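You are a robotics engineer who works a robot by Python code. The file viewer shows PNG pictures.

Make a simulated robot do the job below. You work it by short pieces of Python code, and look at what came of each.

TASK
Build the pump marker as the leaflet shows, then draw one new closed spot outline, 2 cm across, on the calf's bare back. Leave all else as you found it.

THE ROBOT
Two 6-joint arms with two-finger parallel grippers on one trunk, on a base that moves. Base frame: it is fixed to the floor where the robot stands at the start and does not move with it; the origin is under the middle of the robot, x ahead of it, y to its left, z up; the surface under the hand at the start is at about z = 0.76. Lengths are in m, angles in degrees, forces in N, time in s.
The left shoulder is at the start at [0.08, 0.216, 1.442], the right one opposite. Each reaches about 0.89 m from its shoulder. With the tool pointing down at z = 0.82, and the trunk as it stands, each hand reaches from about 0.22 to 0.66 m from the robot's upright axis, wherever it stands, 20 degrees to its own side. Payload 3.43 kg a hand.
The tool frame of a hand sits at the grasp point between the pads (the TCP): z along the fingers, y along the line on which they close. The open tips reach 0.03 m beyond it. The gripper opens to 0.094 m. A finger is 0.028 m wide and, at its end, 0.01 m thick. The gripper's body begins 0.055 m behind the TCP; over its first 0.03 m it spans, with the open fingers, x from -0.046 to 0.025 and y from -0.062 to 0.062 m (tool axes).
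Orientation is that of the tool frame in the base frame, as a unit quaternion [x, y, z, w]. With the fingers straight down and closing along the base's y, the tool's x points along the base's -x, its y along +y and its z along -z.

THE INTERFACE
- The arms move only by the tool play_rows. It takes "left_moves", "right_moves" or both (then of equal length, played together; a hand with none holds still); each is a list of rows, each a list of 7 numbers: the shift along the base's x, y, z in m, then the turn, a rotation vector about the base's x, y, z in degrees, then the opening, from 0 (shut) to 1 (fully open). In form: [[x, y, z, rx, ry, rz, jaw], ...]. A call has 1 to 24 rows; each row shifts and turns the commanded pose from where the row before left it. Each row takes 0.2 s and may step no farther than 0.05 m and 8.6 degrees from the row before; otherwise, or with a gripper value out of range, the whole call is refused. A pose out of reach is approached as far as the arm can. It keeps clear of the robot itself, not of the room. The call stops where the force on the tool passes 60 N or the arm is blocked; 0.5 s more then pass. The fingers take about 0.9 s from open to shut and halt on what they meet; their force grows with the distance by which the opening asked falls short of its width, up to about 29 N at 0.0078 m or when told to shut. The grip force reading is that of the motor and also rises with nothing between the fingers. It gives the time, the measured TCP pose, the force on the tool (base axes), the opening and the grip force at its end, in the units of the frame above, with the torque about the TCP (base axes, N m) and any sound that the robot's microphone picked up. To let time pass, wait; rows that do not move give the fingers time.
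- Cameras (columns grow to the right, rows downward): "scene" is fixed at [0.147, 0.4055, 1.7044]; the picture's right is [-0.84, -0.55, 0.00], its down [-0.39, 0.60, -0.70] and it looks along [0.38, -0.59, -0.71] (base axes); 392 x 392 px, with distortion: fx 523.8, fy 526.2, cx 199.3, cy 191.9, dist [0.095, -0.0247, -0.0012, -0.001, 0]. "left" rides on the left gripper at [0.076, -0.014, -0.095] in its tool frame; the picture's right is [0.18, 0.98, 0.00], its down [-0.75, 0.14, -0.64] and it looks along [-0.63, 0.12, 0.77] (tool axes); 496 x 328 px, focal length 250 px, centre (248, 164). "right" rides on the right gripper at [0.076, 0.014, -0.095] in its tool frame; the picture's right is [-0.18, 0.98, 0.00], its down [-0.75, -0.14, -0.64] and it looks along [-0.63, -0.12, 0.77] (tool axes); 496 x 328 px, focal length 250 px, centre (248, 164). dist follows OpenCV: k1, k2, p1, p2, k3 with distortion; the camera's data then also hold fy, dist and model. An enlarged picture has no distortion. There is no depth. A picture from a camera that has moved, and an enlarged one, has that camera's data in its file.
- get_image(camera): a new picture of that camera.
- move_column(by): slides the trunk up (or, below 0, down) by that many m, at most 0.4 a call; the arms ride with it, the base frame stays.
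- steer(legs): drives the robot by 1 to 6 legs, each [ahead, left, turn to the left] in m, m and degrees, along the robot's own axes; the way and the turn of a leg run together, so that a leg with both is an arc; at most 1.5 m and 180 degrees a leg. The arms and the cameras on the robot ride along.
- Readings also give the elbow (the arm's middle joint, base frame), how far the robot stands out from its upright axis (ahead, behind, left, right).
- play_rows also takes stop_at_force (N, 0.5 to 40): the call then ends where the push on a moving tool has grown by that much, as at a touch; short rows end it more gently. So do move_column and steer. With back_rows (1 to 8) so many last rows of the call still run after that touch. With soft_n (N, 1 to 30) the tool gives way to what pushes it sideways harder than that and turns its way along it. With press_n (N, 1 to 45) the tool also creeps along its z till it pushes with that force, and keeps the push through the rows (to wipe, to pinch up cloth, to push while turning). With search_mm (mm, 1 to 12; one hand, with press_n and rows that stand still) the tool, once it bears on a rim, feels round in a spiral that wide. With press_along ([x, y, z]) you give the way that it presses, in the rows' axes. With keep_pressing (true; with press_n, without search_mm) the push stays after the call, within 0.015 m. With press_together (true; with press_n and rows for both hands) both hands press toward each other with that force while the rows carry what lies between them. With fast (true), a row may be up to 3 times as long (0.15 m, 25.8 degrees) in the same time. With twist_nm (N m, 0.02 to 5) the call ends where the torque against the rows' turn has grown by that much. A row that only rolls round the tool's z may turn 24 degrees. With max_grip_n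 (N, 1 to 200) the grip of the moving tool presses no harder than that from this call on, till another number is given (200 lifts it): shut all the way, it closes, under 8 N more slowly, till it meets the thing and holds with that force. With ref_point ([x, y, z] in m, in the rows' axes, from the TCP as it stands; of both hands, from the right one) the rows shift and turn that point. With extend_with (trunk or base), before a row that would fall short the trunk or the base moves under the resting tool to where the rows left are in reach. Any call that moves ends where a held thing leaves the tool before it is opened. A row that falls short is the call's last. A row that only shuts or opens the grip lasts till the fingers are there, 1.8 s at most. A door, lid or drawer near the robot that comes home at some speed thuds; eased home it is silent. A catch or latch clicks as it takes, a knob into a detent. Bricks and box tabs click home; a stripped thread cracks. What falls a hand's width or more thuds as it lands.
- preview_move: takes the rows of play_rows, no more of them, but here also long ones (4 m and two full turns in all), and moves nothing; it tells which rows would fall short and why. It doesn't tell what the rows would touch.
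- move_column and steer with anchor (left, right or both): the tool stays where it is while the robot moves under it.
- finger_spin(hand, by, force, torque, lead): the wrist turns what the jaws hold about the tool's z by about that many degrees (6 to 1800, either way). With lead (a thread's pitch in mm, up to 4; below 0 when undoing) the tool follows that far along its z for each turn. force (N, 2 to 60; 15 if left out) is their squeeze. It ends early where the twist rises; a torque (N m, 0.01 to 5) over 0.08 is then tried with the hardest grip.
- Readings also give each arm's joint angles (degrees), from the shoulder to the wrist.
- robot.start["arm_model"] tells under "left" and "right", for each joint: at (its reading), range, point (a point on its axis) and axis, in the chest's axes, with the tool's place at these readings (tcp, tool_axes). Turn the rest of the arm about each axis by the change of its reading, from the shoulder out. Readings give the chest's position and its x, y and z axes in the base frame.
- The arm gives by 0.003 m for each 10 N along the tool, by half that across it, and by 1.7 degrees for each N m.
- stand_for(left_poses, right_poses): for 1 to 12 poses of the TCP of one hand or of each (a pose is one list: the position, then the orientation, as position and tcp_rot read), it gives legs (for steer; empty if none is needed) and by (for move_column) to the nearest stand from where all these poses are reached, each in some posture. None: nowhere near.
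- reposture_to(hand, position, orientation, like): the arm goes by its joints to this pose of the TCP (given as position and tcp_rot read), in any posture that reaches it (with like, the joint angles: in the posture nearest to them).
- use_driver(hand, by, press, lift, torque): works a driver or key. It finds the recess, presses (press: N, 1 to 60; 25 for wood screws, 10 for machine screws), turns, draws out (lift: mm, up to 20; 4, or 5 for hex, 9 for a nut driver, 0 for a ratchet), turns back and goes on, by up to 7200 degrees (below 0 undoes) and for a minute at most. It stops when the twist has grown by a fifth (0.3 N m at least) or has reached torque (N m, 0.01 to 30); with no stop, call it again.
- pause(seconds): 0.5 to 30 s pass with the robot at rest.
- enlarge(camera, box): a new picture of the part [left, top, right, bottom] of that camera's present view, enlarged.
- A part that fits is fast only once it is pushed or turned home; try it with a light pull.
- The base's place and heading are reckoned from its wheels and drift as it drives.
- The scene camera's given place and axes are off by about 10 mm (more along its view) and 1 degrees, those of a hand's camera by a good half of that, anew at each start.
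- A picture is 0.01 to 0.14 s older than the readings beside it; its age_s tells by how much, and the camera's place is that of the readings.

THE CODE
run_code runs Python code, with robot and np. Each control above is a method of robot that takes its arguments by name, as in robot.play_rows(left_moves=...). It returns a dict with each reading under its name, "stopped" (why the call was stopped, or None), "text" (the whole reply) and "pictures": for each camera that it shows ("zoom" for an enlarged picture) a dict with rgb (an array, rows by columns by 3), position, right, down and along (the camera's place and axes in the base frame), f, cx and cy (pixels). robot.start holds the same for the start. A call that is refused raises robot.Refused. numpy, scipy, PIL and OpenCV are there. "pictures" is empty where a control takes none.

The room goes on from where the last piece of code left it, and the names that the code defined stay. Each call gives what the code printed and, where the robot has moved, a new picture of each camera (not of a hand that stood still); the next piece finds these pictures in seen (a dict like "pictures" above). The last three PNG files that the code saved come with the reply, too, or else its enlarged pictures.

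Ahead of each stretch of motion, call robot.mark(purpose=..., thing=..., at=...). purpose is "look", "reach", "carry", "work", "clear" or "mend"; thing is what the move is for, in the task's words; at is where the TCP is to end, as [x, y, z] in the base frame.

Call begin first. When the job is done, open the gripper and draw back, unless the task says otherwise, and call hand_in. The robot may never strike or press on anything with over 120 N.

Request:
begin()

```text
The code runs in /workdir/runs/start0.
time_s: 0.0
left_position: [0.4912, 0.0473, 0.9947]
left_tcp_rot: [0.0, 1.0, 0.001, 0.0]
left_contact_force: [-0.6, 0.7, 0.7]
left_wrist_torque: [-0.02, -0.02, -0.01]
left_width: 0.0937
left_grip_force: 0.0
left_joint angles: [-22.4, 16.5, 0.0, 97.3, 0.0, -113.8, 22.4]
left_elbow: [0.2083, 0.1617, 1.102]
right_position: [0.4503, -0.4633, 0.995]
right_tcp_rot: [0.001, 1.0, 0.0, 0.0]
right_contact_force: [0.5, 0.3, -0.5]
right_wrist_torque: [0.0, -0.02, 0.0]
right_width: 0.0938
right_grip_force: 0.1
right_joint angles: [33.9, 16.8, 0.0, 97.0, 0.0, -113.8, -33.9]
right_elbow: [0.1929, -0.2934, 1.1062]
trunk travel left (down, up): [-0.774, 0.066]
robot x, y, heading: [0.0034, -0.0022, 0.0]
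stands out: [0.541, 0.332, 0.307, 0.526]
chest position: [-0.0002, 0.0004, 1.4434]
chest axes: [[1.0, 0.0, -0.0002], [0.0, 1.0, 0.0001], [0.0002, -0.0001, 1.0]]
at 0 s; pictures: scene, right, left
```

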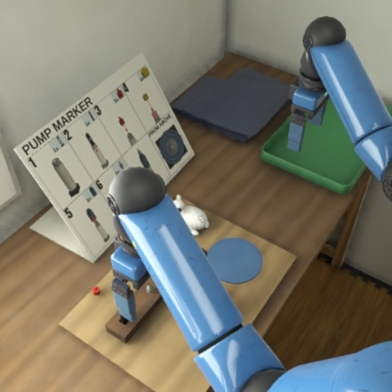

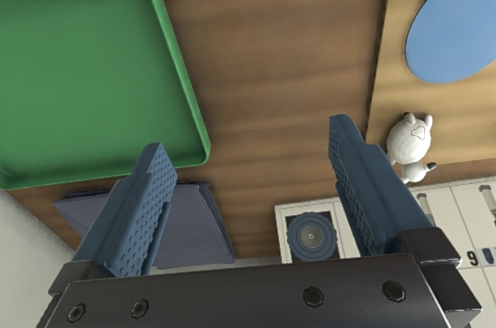

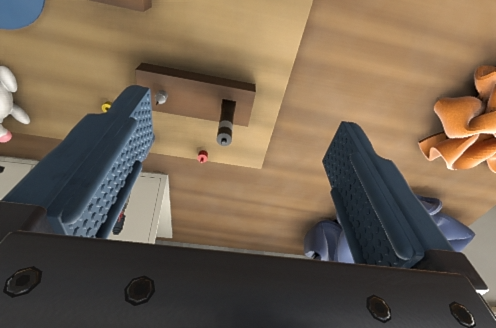

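```python
from PIL import Image
import cv2
def sv(p,name):
    Image.fromarray(p['rgb']).save(name)
r=robot.enlarge(camera='scene',box=[0,40,200,240]); sv(r['pictures']['zoom'],'a.png'); print(r['text'])
print({k:(v if k!='rgb' else v.shape) for k,v in r['pictures']['zoom'].items()})
r=robot.enlarge(camera='scene',box=[10,110,110,210]); sv(r['pictures']['zoom'],'b.png')
r=robot.enlarge(camera='scene',box=[95,50,195,150]); sv(r['pictures']['zoom'],'c.png')
print(robot.start.keys())
print({c:{k:(v if k!='rgb' else v.shape) for k,v in p.items()} for c,p in robot.start['pictures'].items()})
```

```text
1.98 times; it has an f, cx and cy of its own
{'position': array([0.147 , 0.4055, 1.7044]), 'right': array([-0.8368, -0.5475,  0.    ]), 'down': array([-0.391 ,  0.5976, -0.7   ]), 'along': array([ 0.3833, -0.5858, -0.7141]), 'f': 1038.2, 'cx': 389.9, 'cy': 297.0, 'age_s': 0.091, 'rgb': (392, 392, 3)}
dict_keys(['stopped', 'text', 'time_s', 'left_position', 'left_tcp_rot', 'left_contact_force', 'left_wrist_torque', 'left_width', 'left_grip_force', 'left_joint angles', 'left_elbow', 'right_position', 'right_tcp_rot', 'right_contact_force', 'right_wrist_torque', 'right_width', 'right_grip_force', 'right_joint angles', 'right_elbow', 'trunk travel left (down, up)', 'robot x, y, heading', 'stands out', 'chest position', 'chest axes', 'pictures', 'arm_model'])
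{'scene': {'position': array([0.147 , 0.4055, 1.7044]), 'right': array([-0.8368, -0.5475,  0.    ]), 'down': array([-0.391 ,  0.5976, -0.7   ]), 'along': array([ 0.3833, -0.5858, -0.7141]), 'f': 523.8, 'cx': 199.3, 'cy': 191.9, 'fy': 526.2, 'dist': array([ 0.095 , -0.0247, -0.0012, -0.001 ,  0.    ]), 'model': 'radial', 'age_s': 0.091, 'rgb': (392, 392, 3)}, 'right': {'position': array([ 0.3734, -0.4501,  1.0902]), 'right': array([ 1.828e-01,  9.832e-01, -8.000e-04]), 'down': array([ 0.7532, -0.1395,  0.6428]), 'along': array([ 0.6319, -0.1181, -0.766 ]), 'f': 250.0, 'cx': 248.0, 'cy': 164.0, 'age_s': 0.042, 'rgb': (328, 496, 3)}, 'left': {'position': array([0.4137, 0.0315, 1.0888]), 'right': array([-1.838e-01,  9.830e-01,  4.000e-04]), 'down': array([0.7526, 0.1404, 0.6434]), 'along': array([ 0.6324,  0.1185, -0.7656]), 'f': 250.0, 'cx': 248.0, 'cy': 164.0, 'age_s': 0.026, 'rgb': (328, 496, 3)}}
at 0 s; pictures: a.png, b.png, c.png
```

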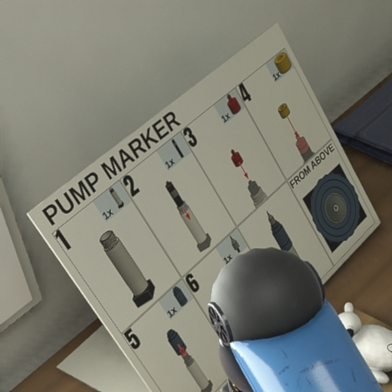

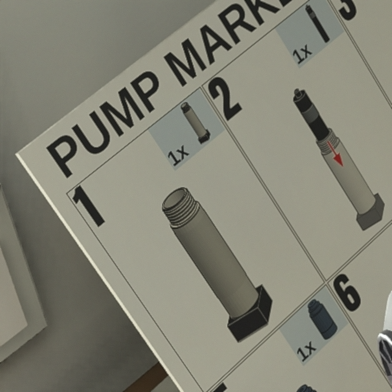

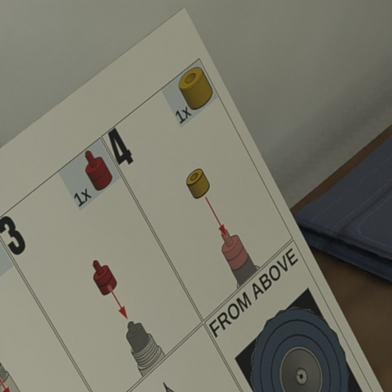

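```python
def zoom(cam,box,name=None,up=2):
    r=robot.enlarge(camera=cam,box=box); p=r['pictures']['zoom']
    if name:
        im=Image.fromarray(p['rgb']); im=im.resize((im.width*up,im.height*up),Image.LANCZOS); im.save(name)
    return p
zoom('scene',[55,185,125,255],'a.png')
zoom('scene',[115,120,195,200],'b.png')
zoom('scene',[60,230,190,360],'c.png')
```

```text
at 0 s; pictures: a.png, b.png, c.png
```

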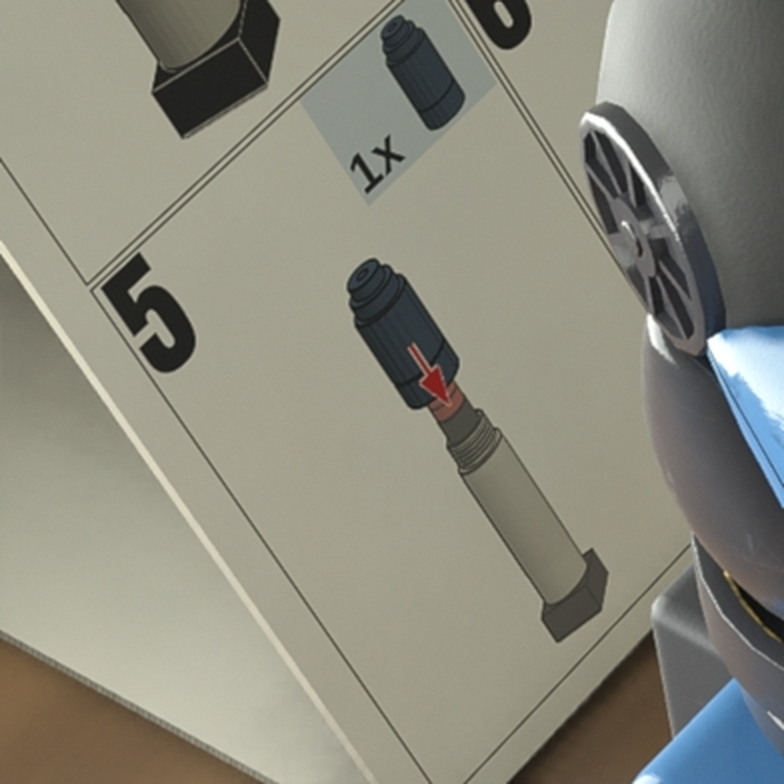

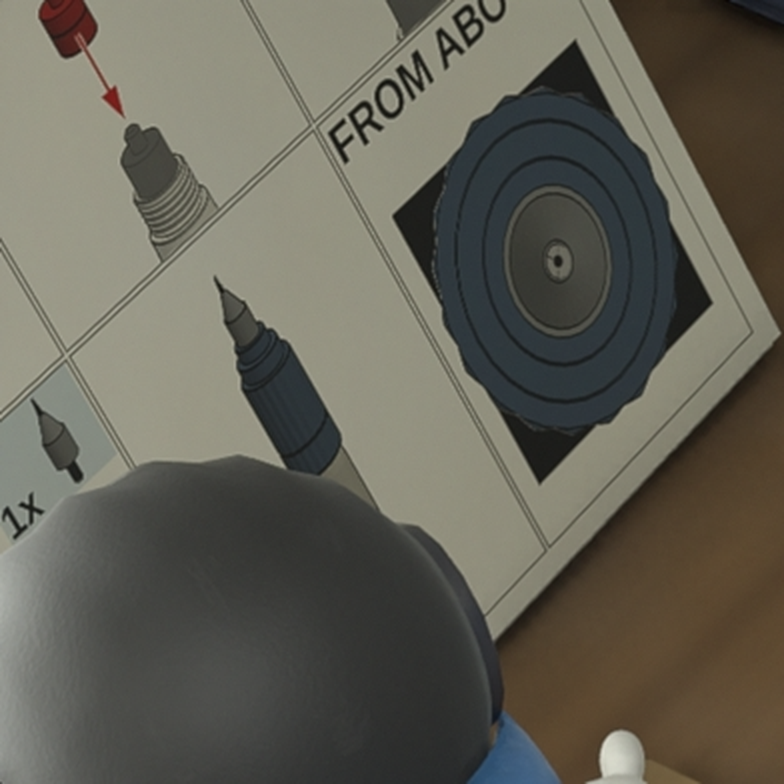

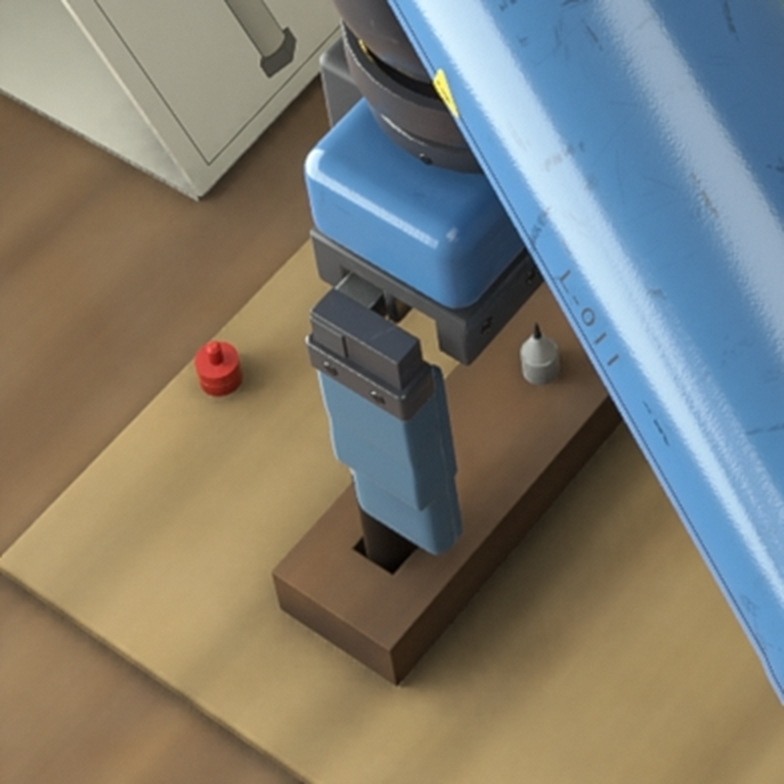

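```python
zoom('left',[90,50,270,180],'a.png')
zoom('right',[350,90,496,200],'b.png')
zoom('right',[270,170,496,328],'c.png')
```

```text
at 0 s; pictures: a.png, b.png, c.png
```

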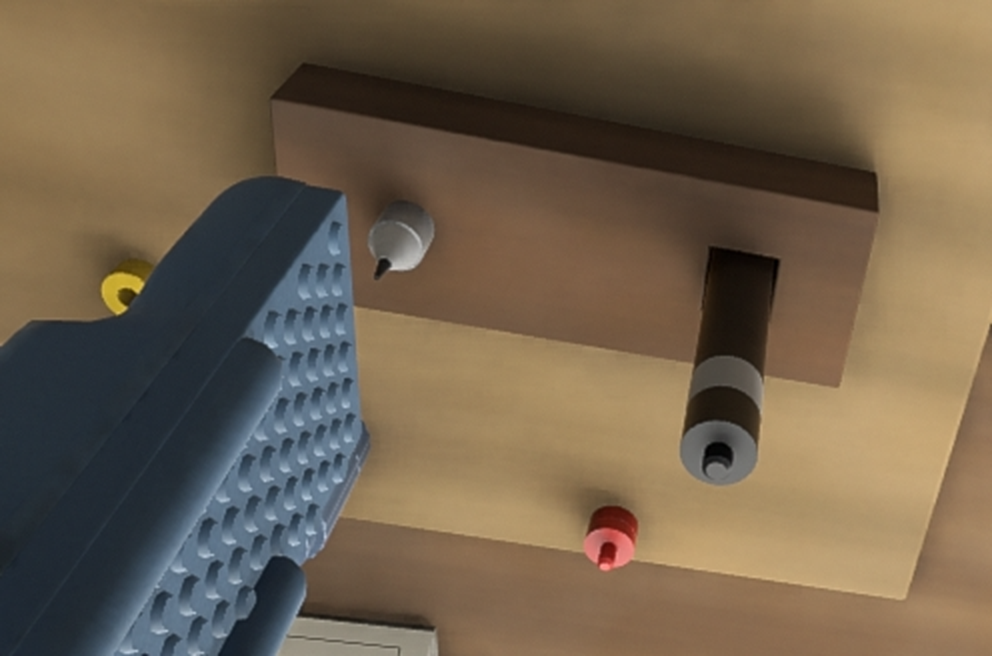

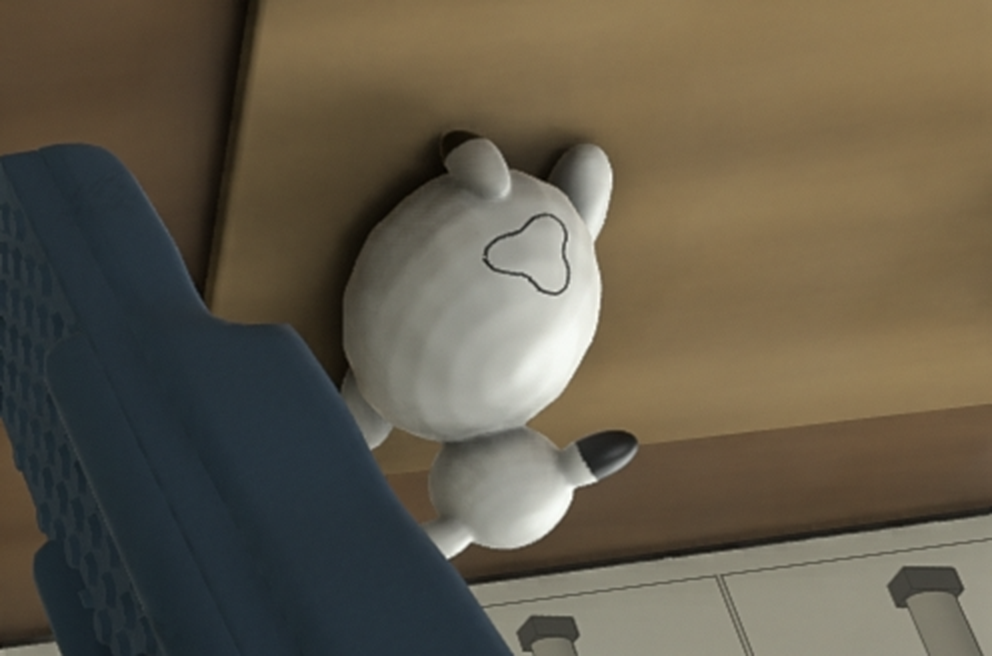

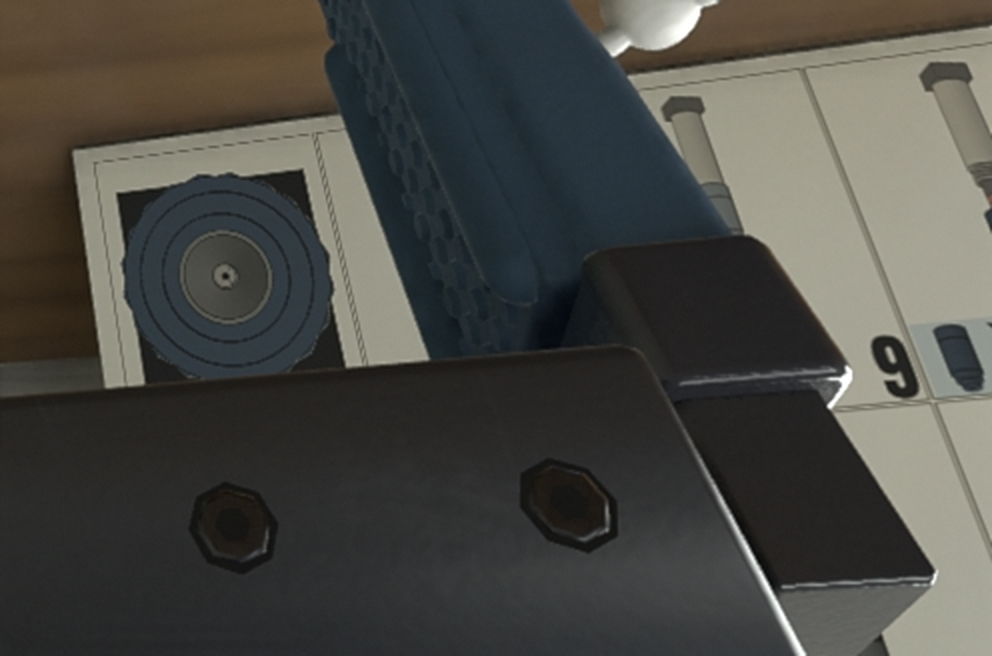

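```python
zoom('left',[0,0,200,132],'a.png')
zoom('scene',[150,170,310,330],'b.png')
zoom('left',[0,100,240,260],'c.png')
```

```text
at 0 s; pictures: a.png, b.png, c.png
```

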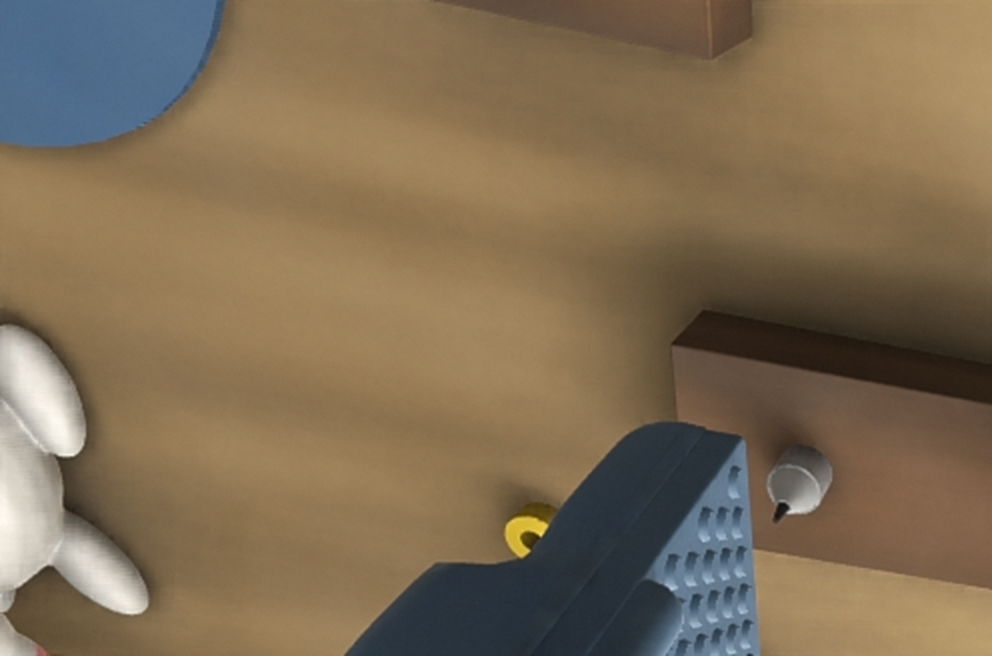

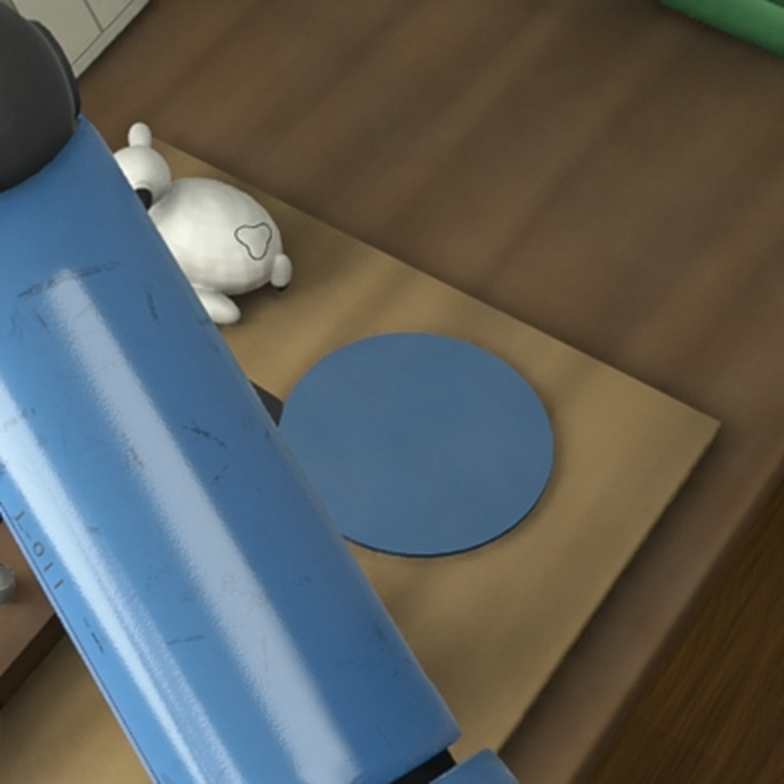

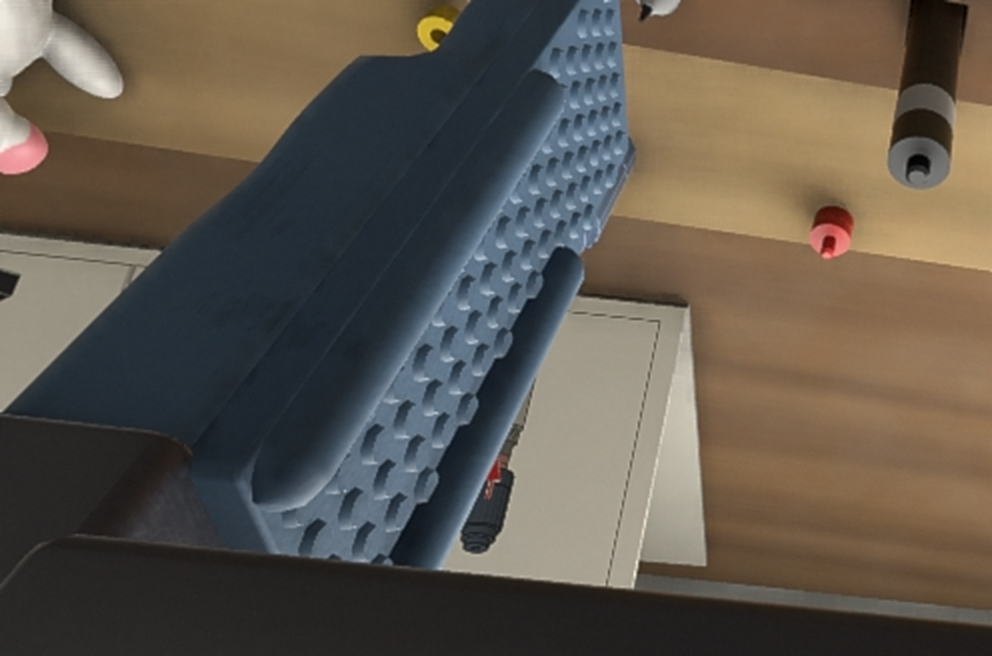

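```python
from scipy.spatial.transform import Rotation as Rot
np.set_printoptions(precision=4,suppress=True)
def ray(p,u,v,up=1):
    u=(u+0.5)/up-0.5; v=(v+0.5)/up-0.5
    if 'dist' in p:
        K=np.array([[p['f'],0,p['cx']],[0,p['fy'],p['cy']],[0,0,1]])
        x,y=cv2.undistortPoints(np.array([[[u,v]]],float),K,p['dist'])[0,0]
    else:
        x=(u-p['cx'])/p['f']; y=(v-p['cy'])/p['f']
    d=np.array(p['along'])+x*np.array(p['right'])+y*np.array(p['down'])
    return np.array(p['position']),d/np.linalg.norm(d)
def onz(p,u,v,z,up=1):
    o,d=ray(p,u,v,up); return o+d*(z-o[2])/d[2]
def tri(*rs):
    A=np.zeros((3,3));b=np.zeros(3)
    for o,d in rs:
        M=np.eye(3)-np.outer(d,d);A+=M;b+=M@o
    X=np.linalg.solve(A,b)
    return X,[round(float(np.linalg.norm(np.cross(X-o,d))),4) for o,d in rs]
def proj(p,X,up=1):
    d=np.array(X)-p['position']; z=d@p['along']
    return (np.array([p['cx']+p['f']*(d@p['right'])/z,p['cy']+p.get('fy',p['f'])*(d@p['down'])/z])+0.5)*up-0.5
S0=zoom('scene',[60,230,190,360]); L0=zoom('left',[90,50,270,180]); L1=zoom('left',[0,0,200,132]);R0=zoom('right',[350,90,496,200]);S1=zoom('scene',[150,170,310,330])
print('red top',tri(ray(S0,214,346,2),ray(L0,606,564,2)))
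print('nib tip',tri(ray(S0,537,323,2),ray(L0,377,277,2)))
print('block corner far-left',tri(ray(S0,273,573,2),ray(L0,839,386,2)))
print('block corner near-left',tri(ray(S0,392,651,2),ray(L0,879,211,2)))
print('block corner near-left bottom',tri(ray(S0,398,684,2),ray(L0,875,173,2)))
print('mat corner',tri(ray(S0,0,563,2),ray(L0,906,598,2)))
print('tail',tri(ray(S1,281,262,2),ray(R0,485,170,2)))
print('spot',tri(ray(S1,254,240,2),ray(R0,533,255,2)))
print('ear',tri(ray(S1,143,198,2),ray(R0,615,450,2)))
print('yellow',onz(L0,126,290,.772,2),'block2',onz(L1,710,58,.78,2),onz(L1,752,36,.76,2),onz(L1,433,0,.78,2))
print('cart top',[onz(L0,717,467,z,2) for z in (.84,.86,.88)], 'hole',onz(L0,741,285,.78,2))
print('sleeve',onz(L0,350,460,.78,2))
```

```text
red top (array([0.6605, 0.007 , 0.8005]), [0.0004, 0.0004])
nib tip (array([ 0.5629, -0.0472,  0.8263]), [0.0001, 0.0001])
block corner far-left (array([0.5859, 0.0634, 0.8037]), [0.0005, 0.0005])
block corner near-left (array([0.5369, 0.064 , 0.8037]), [0.0006, 0.0006])
block corner near-left bottom (array([0.5373, 0.0636, 0.7815]), [0.001, 0.001])
mat corner (array([0.6731, 0.1015, 0.7823]), [0.0007, 0.0007])
tail (array([ 0.5708, -0.2688,  0.7964]), [0.0055, 0.0055])
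spot (array([ 0.583 , -0.2632,  0.8115]), [0.0067, 0.0067])
ear (array([ 0.6299, -0.2435,  0.8291]), [0.0053, 0.0053])
yellow [ 0.6104 -0.1316  0.772 ] block2 [ 0.4806 -0.0698  0.78  ] [ 0.4787 -0.0666  0.76  ] [ 0.4804 -0.126   0.78  ]
cart top [array([0.5911, 0.0348, 0.84  ]), array([0.5768, 0.0345, 0.86  ]), array([0.5626, 0.0342, 0.88  ])] hole [0.5736 0.0346 0.78  ]
sleeve [ 0.6513 -0.0718  0.78  ]
at 0 s; pictures: 016_zoom.png, 017_zoom.png, 018_zoom.png
```

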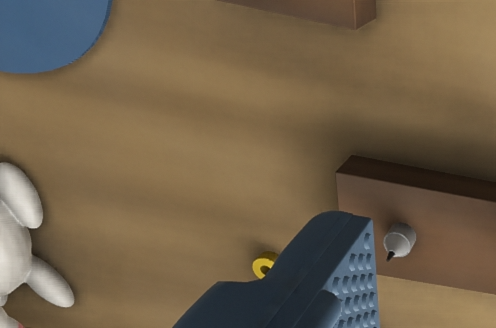

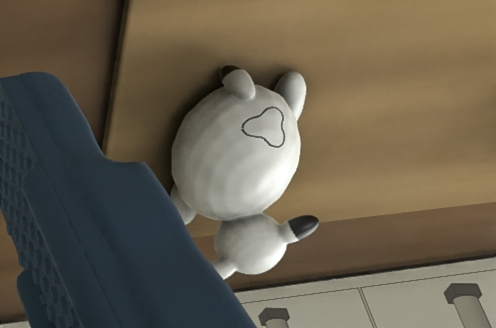

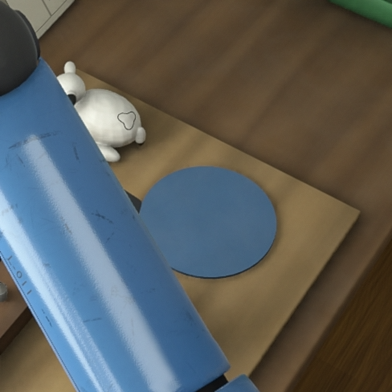

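```python
import json
am=robot.start['arm_model']
for h in ('left','right'):
    print(h); 
    for k,v in am[h].items(): print('  ',k,v)
print([k for k in am])
print([m for m in dir(robot) if not m.startswith('_')])
```

```text
left
   at [-22.35, 16.48, 0.0, 97.33, 0.0, -113.81, 22.35]
   range [[-107.0, 107.0], [-66.0, 124.0], [0.0, 0.0], [2.0, 147.0], [-164.0, 164.0], [-115.0, 115.0], [-172.0, 172.0]]
   point [[0.0797, 0.2158, 0.1021], [0.0797, 0.2158, 0.0002], [0.1082, 0.204, -0.104], [0.2077, 0.1631, -0.3368], [0.3075, 0.1221, -0.3296], [0.4902, 0.047, -0.2424], [0.4902, 0.047, -0.3124]]
   axis [[-0.0002, 0.0001, 1.0], [-0.3803, -0.9249, 0.0], [0.0, 0.0, 0.0], [-0.3803, -0.9249, 0.0], [-0.846, 0.3479, -0.404], [-0.3803, -0.9249, 0.0], [-0.0002, 0.0, 1.0]]
   slides [False, False, False, False, False, False, False]
   tcp [0.4902, 0.047, -0.4474]
   tool_axes [[-1.0, -0.0001, -0.0002], [-0.0001, 1.0, 0.0], [0.0002, 0.0, -1.0]]
right
   at [33.91, 16.78, 0.0, 97.03, 0.0, -113.81, -33.91]
   range [[-107.0, 107.0], [-66.0, 124.0], [0.0, 0.0], [2.0, 147.0], [-164.0, 164.0], [-115.0, 115.0], [-172.0, 172.0]]
   point [[0.0797, -0.2155, 0.1021], [0.0797, -0.2155, 0.0002], [0.1058, -0.233, -0.1038], [0.196, -0.2937, -0.3361], [0.2855, -0.3539, -0.3289], [0.4495, -0.4641, -0.2416], [0.4495, -0.4641, -0.3116]]
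   axis [[0.0002, -0.0001, -1.0], [-0.5579, -0.8299, 0.0], [0.0, 0.0, 0.0], [-0.5579, -0.8299, 0.0], [0.7592, -0.5104, 0.4039], [-0.558, -0.8299, 0.0], [0.0001, -0.0001, -1.0]]
   slides [False, False, False, False, False, False, False]
   tcp [0.4495, -0.4641, -0.4466]
   tool_axes [[-1.0, 0.0001, -0.0001], [0.0001, 1.0, -0.0001], [0.0001, -0.0001, -1.0]]
['left', 'right']
['Refused', 'start']
at 0 s; pictures: none, as the robot has not moved
```

```python
from scipy.optimize import least_squares
def fk(h,q,allp=False):
    m=am[h]; R=np.eye(3); t=np.zeros(3); pts=[]
    for i in range(7):
        a=np.array(m['axis'][i]); p=np.array(m['point'][i]); pts.append(R@p+t)
        if np.linalg.norm(a)<.5: continue
        Ri=Rot.from_rotvec(a/np.linalg.norm(a)*np.radians(q[i]-m['at'][i])).as_matrix()
        t=t+R@(p-Ri@p); R=R@Ri
    P=R@np.array(m['tcp'])+t; Rt=R@np.array(m['tool_axes']).T
    return (P,Rt,pts) if allp else (P,Rt)
IDX=[0,1,3,4,5,6]
def ik(h,P,R,cz=1.4434,q0=None,n=12):
    m=am[h]; rg=np.array(m['range'])[IDX]; out=[]; rs=np.random.RandomState(0)
    def f(x):
        q=np.zeros(7);q[IDX]=x; p,r=fk(h,q)
        return np.r_[p+[0,0,cz]-P,0.2*Rot.from_matrix(r@R.T).as_rotvec()]
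    seeds=[np.clip(np.array(q0)[IDX],rg[:,0]+.01,rg[:,1]-.01)] if q0 is not None else [np.r_[0,20,60,rs.uniform(-150,150),rs.uniform(-100,100),rs.uniform(-160,160)] for _ in range(n)]
    for s in seeds:
        r=least_squares(f,s,bounds=(rg[:,0],rg[:,1]),x_scale=50,max_nfev=60)
        if np.linalg.norm(r.fun)<1e-3:
            q=np.zeros(7);q[IDX]=r.x
            if not any(np.abs(q-o).max()<3 for o in out): out.append(q.round(0))
    return out
RD=Rot.from_quat([0,1,0,0]).as_matrix()
def Rz(a): return Rot.from_euler('z',a,degrees=True).as_matrix()
def Ry(a): return Rot.from_euler('y',a,degrees=True).as_matrix()
def ori(yaw=0,tilt=0,roll=0): return Rz(yaw)@Ry(-tilt)@RD@Rz(roll)
print(ori(0,90))
for cz in (1.44,1.34,1.26):
  for yaw in (30,60,90):
    for roll in (0,180):
        print(cz,yaw,roll,ik('right',np.array([.45,-.11,.83]),ori(yaw,90,roll),cz,n=8))
sc=robot.start['pictures']['scene']
print('edge',onz(sc,322,255,.76),onz(sc,260,332,.76),'mat',onz(sc,297,257,.76),onz(sc,60,323,.76),'disk',onz(sc,235,260,.76),'tray',onz(sc,262,152,.78),onz(sc,345,190,.78),'leaf',onz(sc,93,262,.76),onz(sc,194,154,.76))
```

```text
[[-0.  0.  1.]
 [ 0.  1.  0.]
 [-1.  0. -0.]]
1.44 30 0 [array([ -1.,  -8.,   0.,  54., -39.,  51.,  27.])]
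1.44 30 180 [array([ -1.,  -8.,   0.,  54., 141., -51.,  27.]), array([  -1.,   -8.,    0.,   54.,  -39.,   51., -153.])]
1.44 60 0 [array([ 15.,   8.,   0.,  36., -79.,  80.,  42.])]
1.44 60 180 [array([ 15.,   8.,   0.,  36., 101., -80.,  42.]), array([  15.,    8.,    0.,   36.,  -79.,   80., -138.])]
1.44 90 0 []
1.44 90 180 []
1.34 30 0 [array([ -1., -20.,   0.,  87., -55.,  36.,  49.])]
1.34 30 180 [array([ -1., -20.,   0.,  87., 125., -36.,  49.]), array([  -1.,  -20.,    0.,   87.,  -55.,   36., -131.])]
1.34 60 0 [array([ 15.,  -7.,   0.,  76., -85.,  76.,  69.])]
1.34 60 180 [array([ 15.,  -7.,   0.,  76.,  95., -76.,  69.]), array([  15.,   -7.,    0.,   76.,  -85.,   76., -111.])]
1.34 90 0 [array([ 15.,  11.,   0.,  55., -96., 104.,  65.])]
1.34 90 180 [array([  15.,   11.,    0.,   55.,   84., -104.,   65.]), array([  15.,   11.,    0.,   55.,  -96.,  104., -115.])]
1.26 30 0 [array([ -1., -24.,   0., 106., -75.,  30.,  73.])]
1.26 30 180 [array([ -1., -24.,   0., 106., 105., -30.,  72.]), array([  -1.,  -24.,    0.,  106.,  -75.,   30., -107.])]
1.26 60 0 [array([ 15., -11.,   0.,  96., -89.,  75.,  84.])]
1.26 60 180 [array([ 15., -11.,   0.,  96.,  91., -75.,  84.]), array([ 15., -11.,   0.,  96., -89.,  75., -96.])]
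1.26 90 0 [array([ 15.,   6.,   0.,  78., -92., 105.,  83.])]
1.26 90 180 [array([  15.,    6.,    0.,   78.,   88., -105.,   83.]), array([ 15.,   6.,   0.,  78., -92., 105., -97.])]
edge [ 0.3147 -0.3547  0.76  ] [ 0.3397 -0.1099  0.76  ] mat [ 0.3589 -0.3188  0.76  ] [0.6869 0.0915 0.76  ] disk [ 0.4707 -0.2352  0.76  ] tray [ 0.5845 -0.5683  0.78  ] [ 0.3462 -0.5547  0.78  ] leaf [ 0.7326 -0.0581  0.76  ] [ 0.7445 -0.4814  0.76  ]
at 0 s; pictures: none, as the robot has not moved
```

```python
st=dict(robot.start)
def upd(r,show=True):
    st.update({k:v for k,v in r.items() if k!='pictures'})
    if show: print(r['text'])
    return r
def pose(h): return np.array(st[h+'_position'],float),Rot.from_quat(st[h+'_tcp_rot']).as_matrix()
jaw={'left':1.0,'right':1.0}
def seg(P0,R0,P1,R1,j0,j1,n=None,ds=.035,da=7.5):
    rv=Rot.from_matrix(R1@R0.T).as_rotvec(degrees=True); d=np.array(P1)-P0
    if n is None: n=max(1,int(np.ceil(np.linalg.norm(d)/ds)),int(np.ceil(np.linalg.norm(rv)/da)))
    return [[*map(float,d/n),*map(float,rv/n),float(j0+(j1-j0)*(i+1)/n)] for i in range(n)]
def path(h,wps,ds=.035,da=7.5):
    P,R=pose(h); j=jaw[h]; rows=[]
    for w in wps:
        P1=np.array(w[0],float); R1=w[1] if len(w)>1 and w[1] is not None else R; j1=w[2] if len(w)>2 and w[2] is not None else j
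        rows+=seg(P,R,P1,R1,j,j1,w[3] if len(w)>3 else None,ds,da); P,R,j=P1,R1,j1
    return rows
def play(h,rows,show=True,**kw):
    for i in range(0,len(rows),24):
        r=robot.play_rows(**{h+'_moves':rows[i:i+24]},**kw); jaw[h]=rows[i:i+24][-1][6]
        upd(r,False)
        if r['stopped']: break
    if show: print(r['text'])
    return r
rows=path('right',[([.37,-.28,.92],ori(60,90,180))])
print(len(rows)); print(robot.preview_move(right_moves=rows)['text'])
```

```text
19
right hand would fall short: row 1, 2, 3, 4, 5, 6, 7, 8, 9, 10, 11, 12, 13, 14, 15, 16, 17, 18, 19 (row 1: joint 5 at its end (1 is at the shoulder); short by 0.006 m and 4.0 degrees; another posture of the arm reaches the last pose; with extend_with the robot looks for a place from which the rows are in reach)
at 0 s; pictures: scene
```

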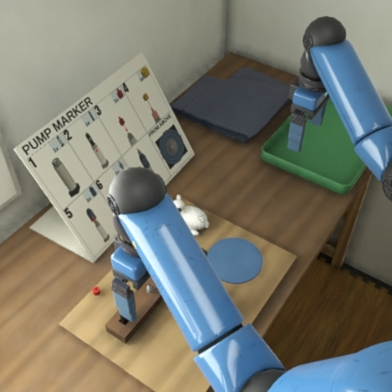

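```python
def cz(): return st['chest position'][2]
def jrows(h,q1,j1=None,n=None,P1=None,R1=None):
    q0=np.array(st[h+'_joint angles'],float); j0=jaw[h]; j1=j0 if j1 is None else j1
    for n in ([n] if n else range(4,60)):
        Ps=[fk(h,q0+(np.array(q1)-q0)*i/n) for i in range(n+1)]
        rows=[[*map(float,Ps[i+1][0]-Ps[i][0]),*map(float,Rot.from_matrix(Ps[i+1][1]@Ps[i][1].T).as_rotvec(degrees=True)),j0+(j1-j0)*(i+1)/n] for i in range(n)]
        a=np.array(rows)
        if np.linalg.norm(a[:,:3],axis=1).max()<.04 and np.linalg.norm(a[:,3:6],axis=1).max()<8: break
    return rows
def trace(h,rows):
    P,R=pose(h); q=np.array(st[h+'_joint angles'],float)
    for r in rows:
        P=P+r[:3]; R=Rot.from_rotvec(r[3:6],degrees=True).as_matrix()@R
        s=ik(h,P,R,cz(),q0=q); q=s[0] if s else q
        print(P.round(3),R[:,2].round(2),s[0] if s else None)
sol=ik('right',np.array([.37,-.28,.92]),ori(60,90,180),cz()); print(sol)
q1=[s for s in sol if s[5]<0][0]
rows=jrows('right',q1); trace('right',rows); print(robot.preview_move(right_moves=rows[:24])['text'])
```

```text
[array([  52.,   -1.,    0.,   68.,   81., -110.,   65.]), array([  52.,   -1.,    0.,   68.,  -99.,  110., -115.])]
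[ 0.446 -0.453  0.981] [ 0.01  0.08 -1.  ] [  35.   16.    0.   95.    4. -113.  -29.]
[ 0.442 -0.442  0.968] [ 0.01  0.15 -0.99] [  36.   15.    0.   94.    8. -113.  -24.]
[ 0.437 -0.43   0.956] [ 0.02  0.23 -0.97] [  36.   14.    0.   92.   12. -113.  -19.]
[ 0.432 -0.419  0.946] [ 0.03  0.3  -0.95] [  37.   13.    0.   91.   16. -113.  -14.]
[ 0.428 -0.407  0.936] [ 0.04  0.37 -0.93] [  38.   12.    0.   89.   20. -113.   -9.]
[ 0.423 -0.395  0.928] [ 0.06  0.44 -0.89] [  39.   11.    0.   88.   24. -112.   -4.]
[ 0.418 -0.383  0.921] [ 0.07  0.51 -0.86] [  40.   11.    0.   87.   28. -112.    1.]
[ 0.414 -0.371  0.916] [ 0.09  0.58 -0.81] [  41.   10.    0.   85.   32. -112.    6.]
[ 0.409 -0.36   0.911] [ 0.12  0.64 -0.76] [  42.    9.    0.   84.   36. -112.   11.]
[ 0.405 -0.348  0.908] [ 0.14  0.69 -0.71] [  43.    8.    0.   82.   40. -112.   16.]
[ 0.401 -0.338  0.906] [ 0.17  0.74 -0.65] [  44.    7.    0.   81.   45. -111.   20.]
[ 0.398 -0.328  0.905] [ 0.2   0.79 -0.59] [  45.    6.    0.   79.   49. -111.   25.]
[ 0.394 -0.319  0.905] [ 0.23  0.82 -0.52] [  46.    5.    0.   78.   53. -111.   30.]
[ 0.391 -0.31   0.905] [ 0.27  0.85 -0.45] [  46.    4.    0.   76.   57. -111.   35.]
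[ 0.388 -0.303  0.907] [ 0.3   0.88 -0.38] [  47.    4.    0.   75.   61. -111.   40.]
[ 0.385 -0.296  0.909] [ 0.34  0.89 -0.3 ] [  48.    3.    0.   73.   65. -110.   45.]
[ 0.382 -0.291  0.911] [ 0.38  0.9  -0.23] [  49.    2.    0.   72.   69. -110.   50.]
[ 0.379 -0.286  0.914] [ 0.42  0.89 -0.15] [  50.    1.    0.   70.   73. -110.   55.]
[ 0.376 -0.283  0.917] [ 0.46  0.88 -0.08] [  51.    0.    0.   69.   77. -110.   60.]
[ 0.373 -0.281  0.92 ] [ 0.5   0.86 -0.  ] [  52.   -1.    0.   67.   81. -110.   65.]
every row is in reach
at 0 s; pictures: scene
```

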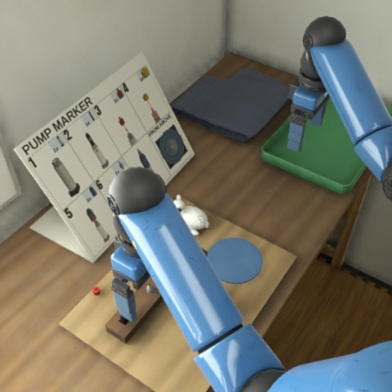

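```python
V={}
def hires(cam,name,k=4,box=None):
    W,H=(392,392) if cam=='scene' else (496,328)
    if box is None: box=[0,0,W,H if cam=='scene' else 246]
    tw,th=W/k,H/k
    nx=int(np.ceil((box[2]-box[0])/tw-1e-6)); ny=int(np.ceil((box[3]-box[1])/th-1e-6))
    x0=min(box[0],W-nx*tw); y0=min(box[1],H-ny*th)
    out=None
    for j in range(ny):
        for i in range(nx):
            p=robot.enlarge(camera=cam,box=[x0+i*tw,y0+j*th,x0+(i+1)*tw,y0+(j+1)*th])['pictures']['zoom']
            if out is None: out=dict(p); out['rgb']=np.zeros((ny*H,nx*W,3),np.uint8)
            s=out['f']/p['f']; M=np.array([[s,0,out['cx']-s*p['cx']],[0,s,out['cy']-s*p['cy']]])
            w=cv2.warpAffine(p['rgb'],M,(nx*W,ny*H),borderMode=cv2.BORDER_REPLICATE)
            out['rgb'][j*H:(j+1)*H,i*W:(i+1)*W]=w[j*H:(j+1)*H,i*W:(i+1)*W]
    out['cam']=cam; out['L']=pose('left'); out['R']=pose('right'); V[name]=out
    return out
hires('left','L0'); hires('right','R0'); print(V['L0']['f'],V['L0']['cx'],V['L0']['cy'],V['L0']['rgb'].shape)
robot.mark(purpose='reach',thing='marker barrel',at=[.373,-.281,.92])
play('right',rows[:11]); rest=rows[11:]
hires('right','R1'); sv(V['R1'],'a.png')
```

```text
1000.0 992.0 656.0 (984, 1984, 3)
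time_s: 2.7
left_position: [0.4915, 0.0471, 0.9944]
left_tcp_rot: [0.0, 1.0, 0.001, 0.0]
left_contact_force: [-0.3, 0.8, 0.4]
left_wrist_torque: [0.01, -0.04, 0.01]
left_width: 0.0937
left_grip_force: 0.2
left_joint angles: [-22.4, 16.5, 0.0, 97.2, 0.0, -113.8, 22.4]
left_elbow: [0.2083, 0.1617, 1.102]
right_position: [0.4003, -0.3403, 0.9048]
right_tcp_rot: [0.428, 0.801, 0.404, -0.109]
right_contact_force: [-0.6, 0.7, -0.6]
right_wrist_torque: [0.01, 0.0, 0.02]
right_width: 0.0938
right_grip_force: 0.0
right_joint angles: [44.1, 7.0, 0.0, 81.0, 44.5, -111.7, 20.3]
right_elbow: [0.1381, -0.2736, 1.084]
right joints allow a turn about the tool's z of: [150.0, -190.0]
trunk travel left (down, up): [-0.774, 0.066]
robot x, y, heading: [0.0034, -0.0022, 0.0]
stands out: [0.542, 0.332, 0.307, 0.556]
chest position: [-0.0002, 0.0003, 1.4434]
chest axes: [[1.0, 0.0, -0.0002], [0.0, 1.0, 0.0002], [0.0002, -0.0002, 1.0]]
at 3 s; pictures: scene, right, a.png
```

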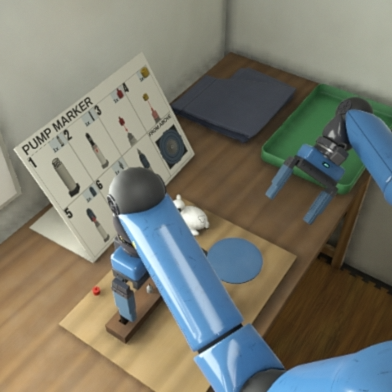

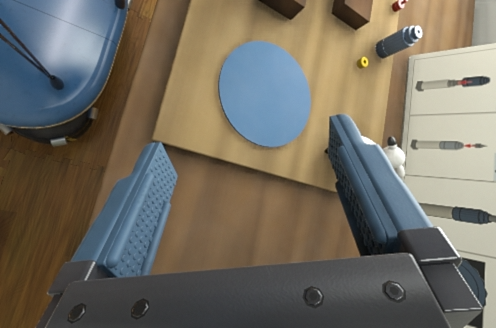

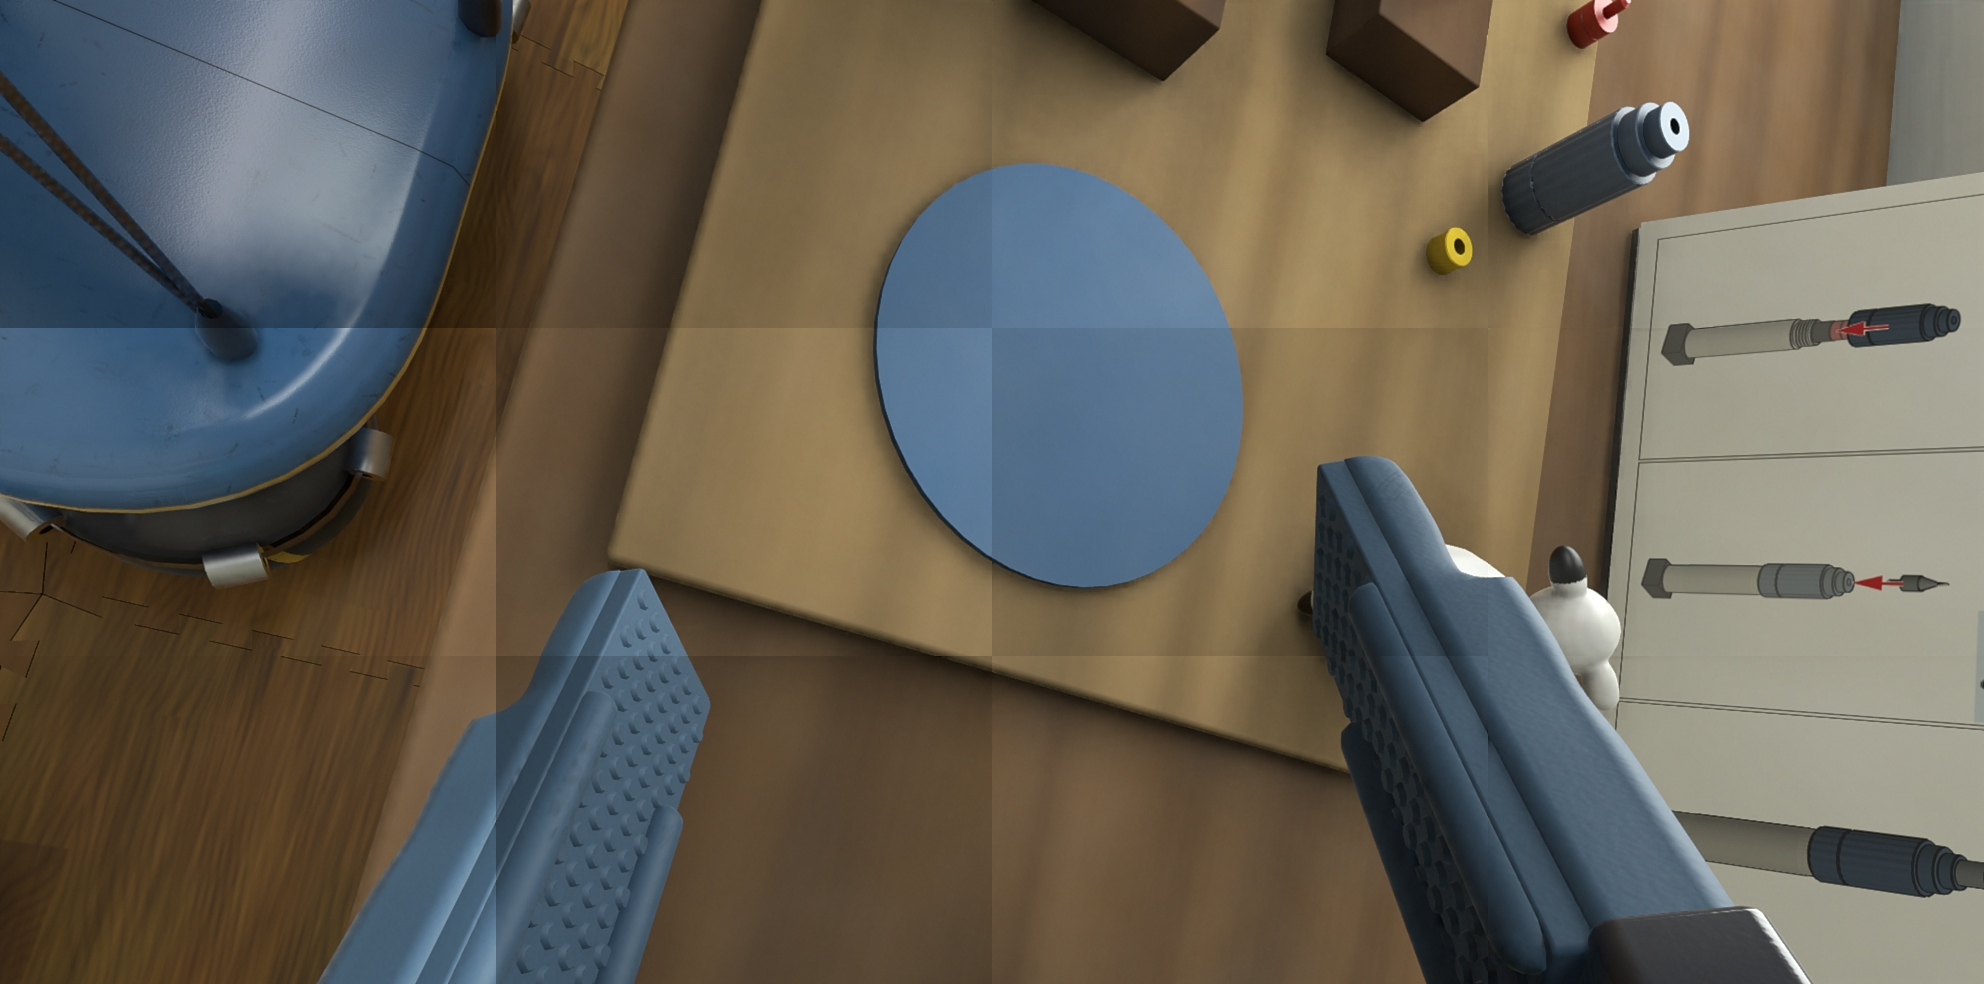

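```python
zoom('right',[400,110,496,174],'b.png')
play('right',rest)
hires('right','R2'); sv(V['R2'],'a.png')
```

```text
time_s: 4.9
left_position: [0.4913, 0.0473, 0.9945]
left_tcp_rot: [0.0, 1.0, 0.001, 0.0]
left_contact_force: [0.0, 0.4, -0.3]
left_wrist_torque: [0.04, -0.02, -0.05]
left_width: 0.0937
left_grip_force: 0.0
left_joint angles: [-22.4, 16.5, 0.0, 97.2, 0.0, -113.8, 22.4]
left_elbow: [0.2083, 0.1617, 1.102]
right_position: [0.3741, -0.2818, 0.9206]
right_tcp_rot: [0.612, 0.354, 0.614, -0.352]
right_contact_force: [-0.4, 0.6, -0.9]
right_wrist_torque: [-0.03, 0.01, 0.03]
right_width: 0.0938
right_grip_force: 0.0
right_joint angles: [52.0, -0.9, 0.0, 67.6, 81.1, -109.9, 65.0]
right_elbow: [0.0967, -0.2406, 1.0792]
right joints allow a turn about the tool's z of: [100.0, -230.0]
trunk travel left (down, up): [-0.774, 0.066]
robot x, y, heading: [0.0034, -0.0022, 0.0]
stands out: [0.542, 0.332, 0.307, 0.517]
chest position: [-0.0004, 0.0005, 1.4434]
chest axes: [[1.0, 0.0, -0.0001], [0.0, 1.0, 0.0], [0.0001, 0.0, 1.0]]
at 5 s; pictures: scene, right, b.png, a.png
```

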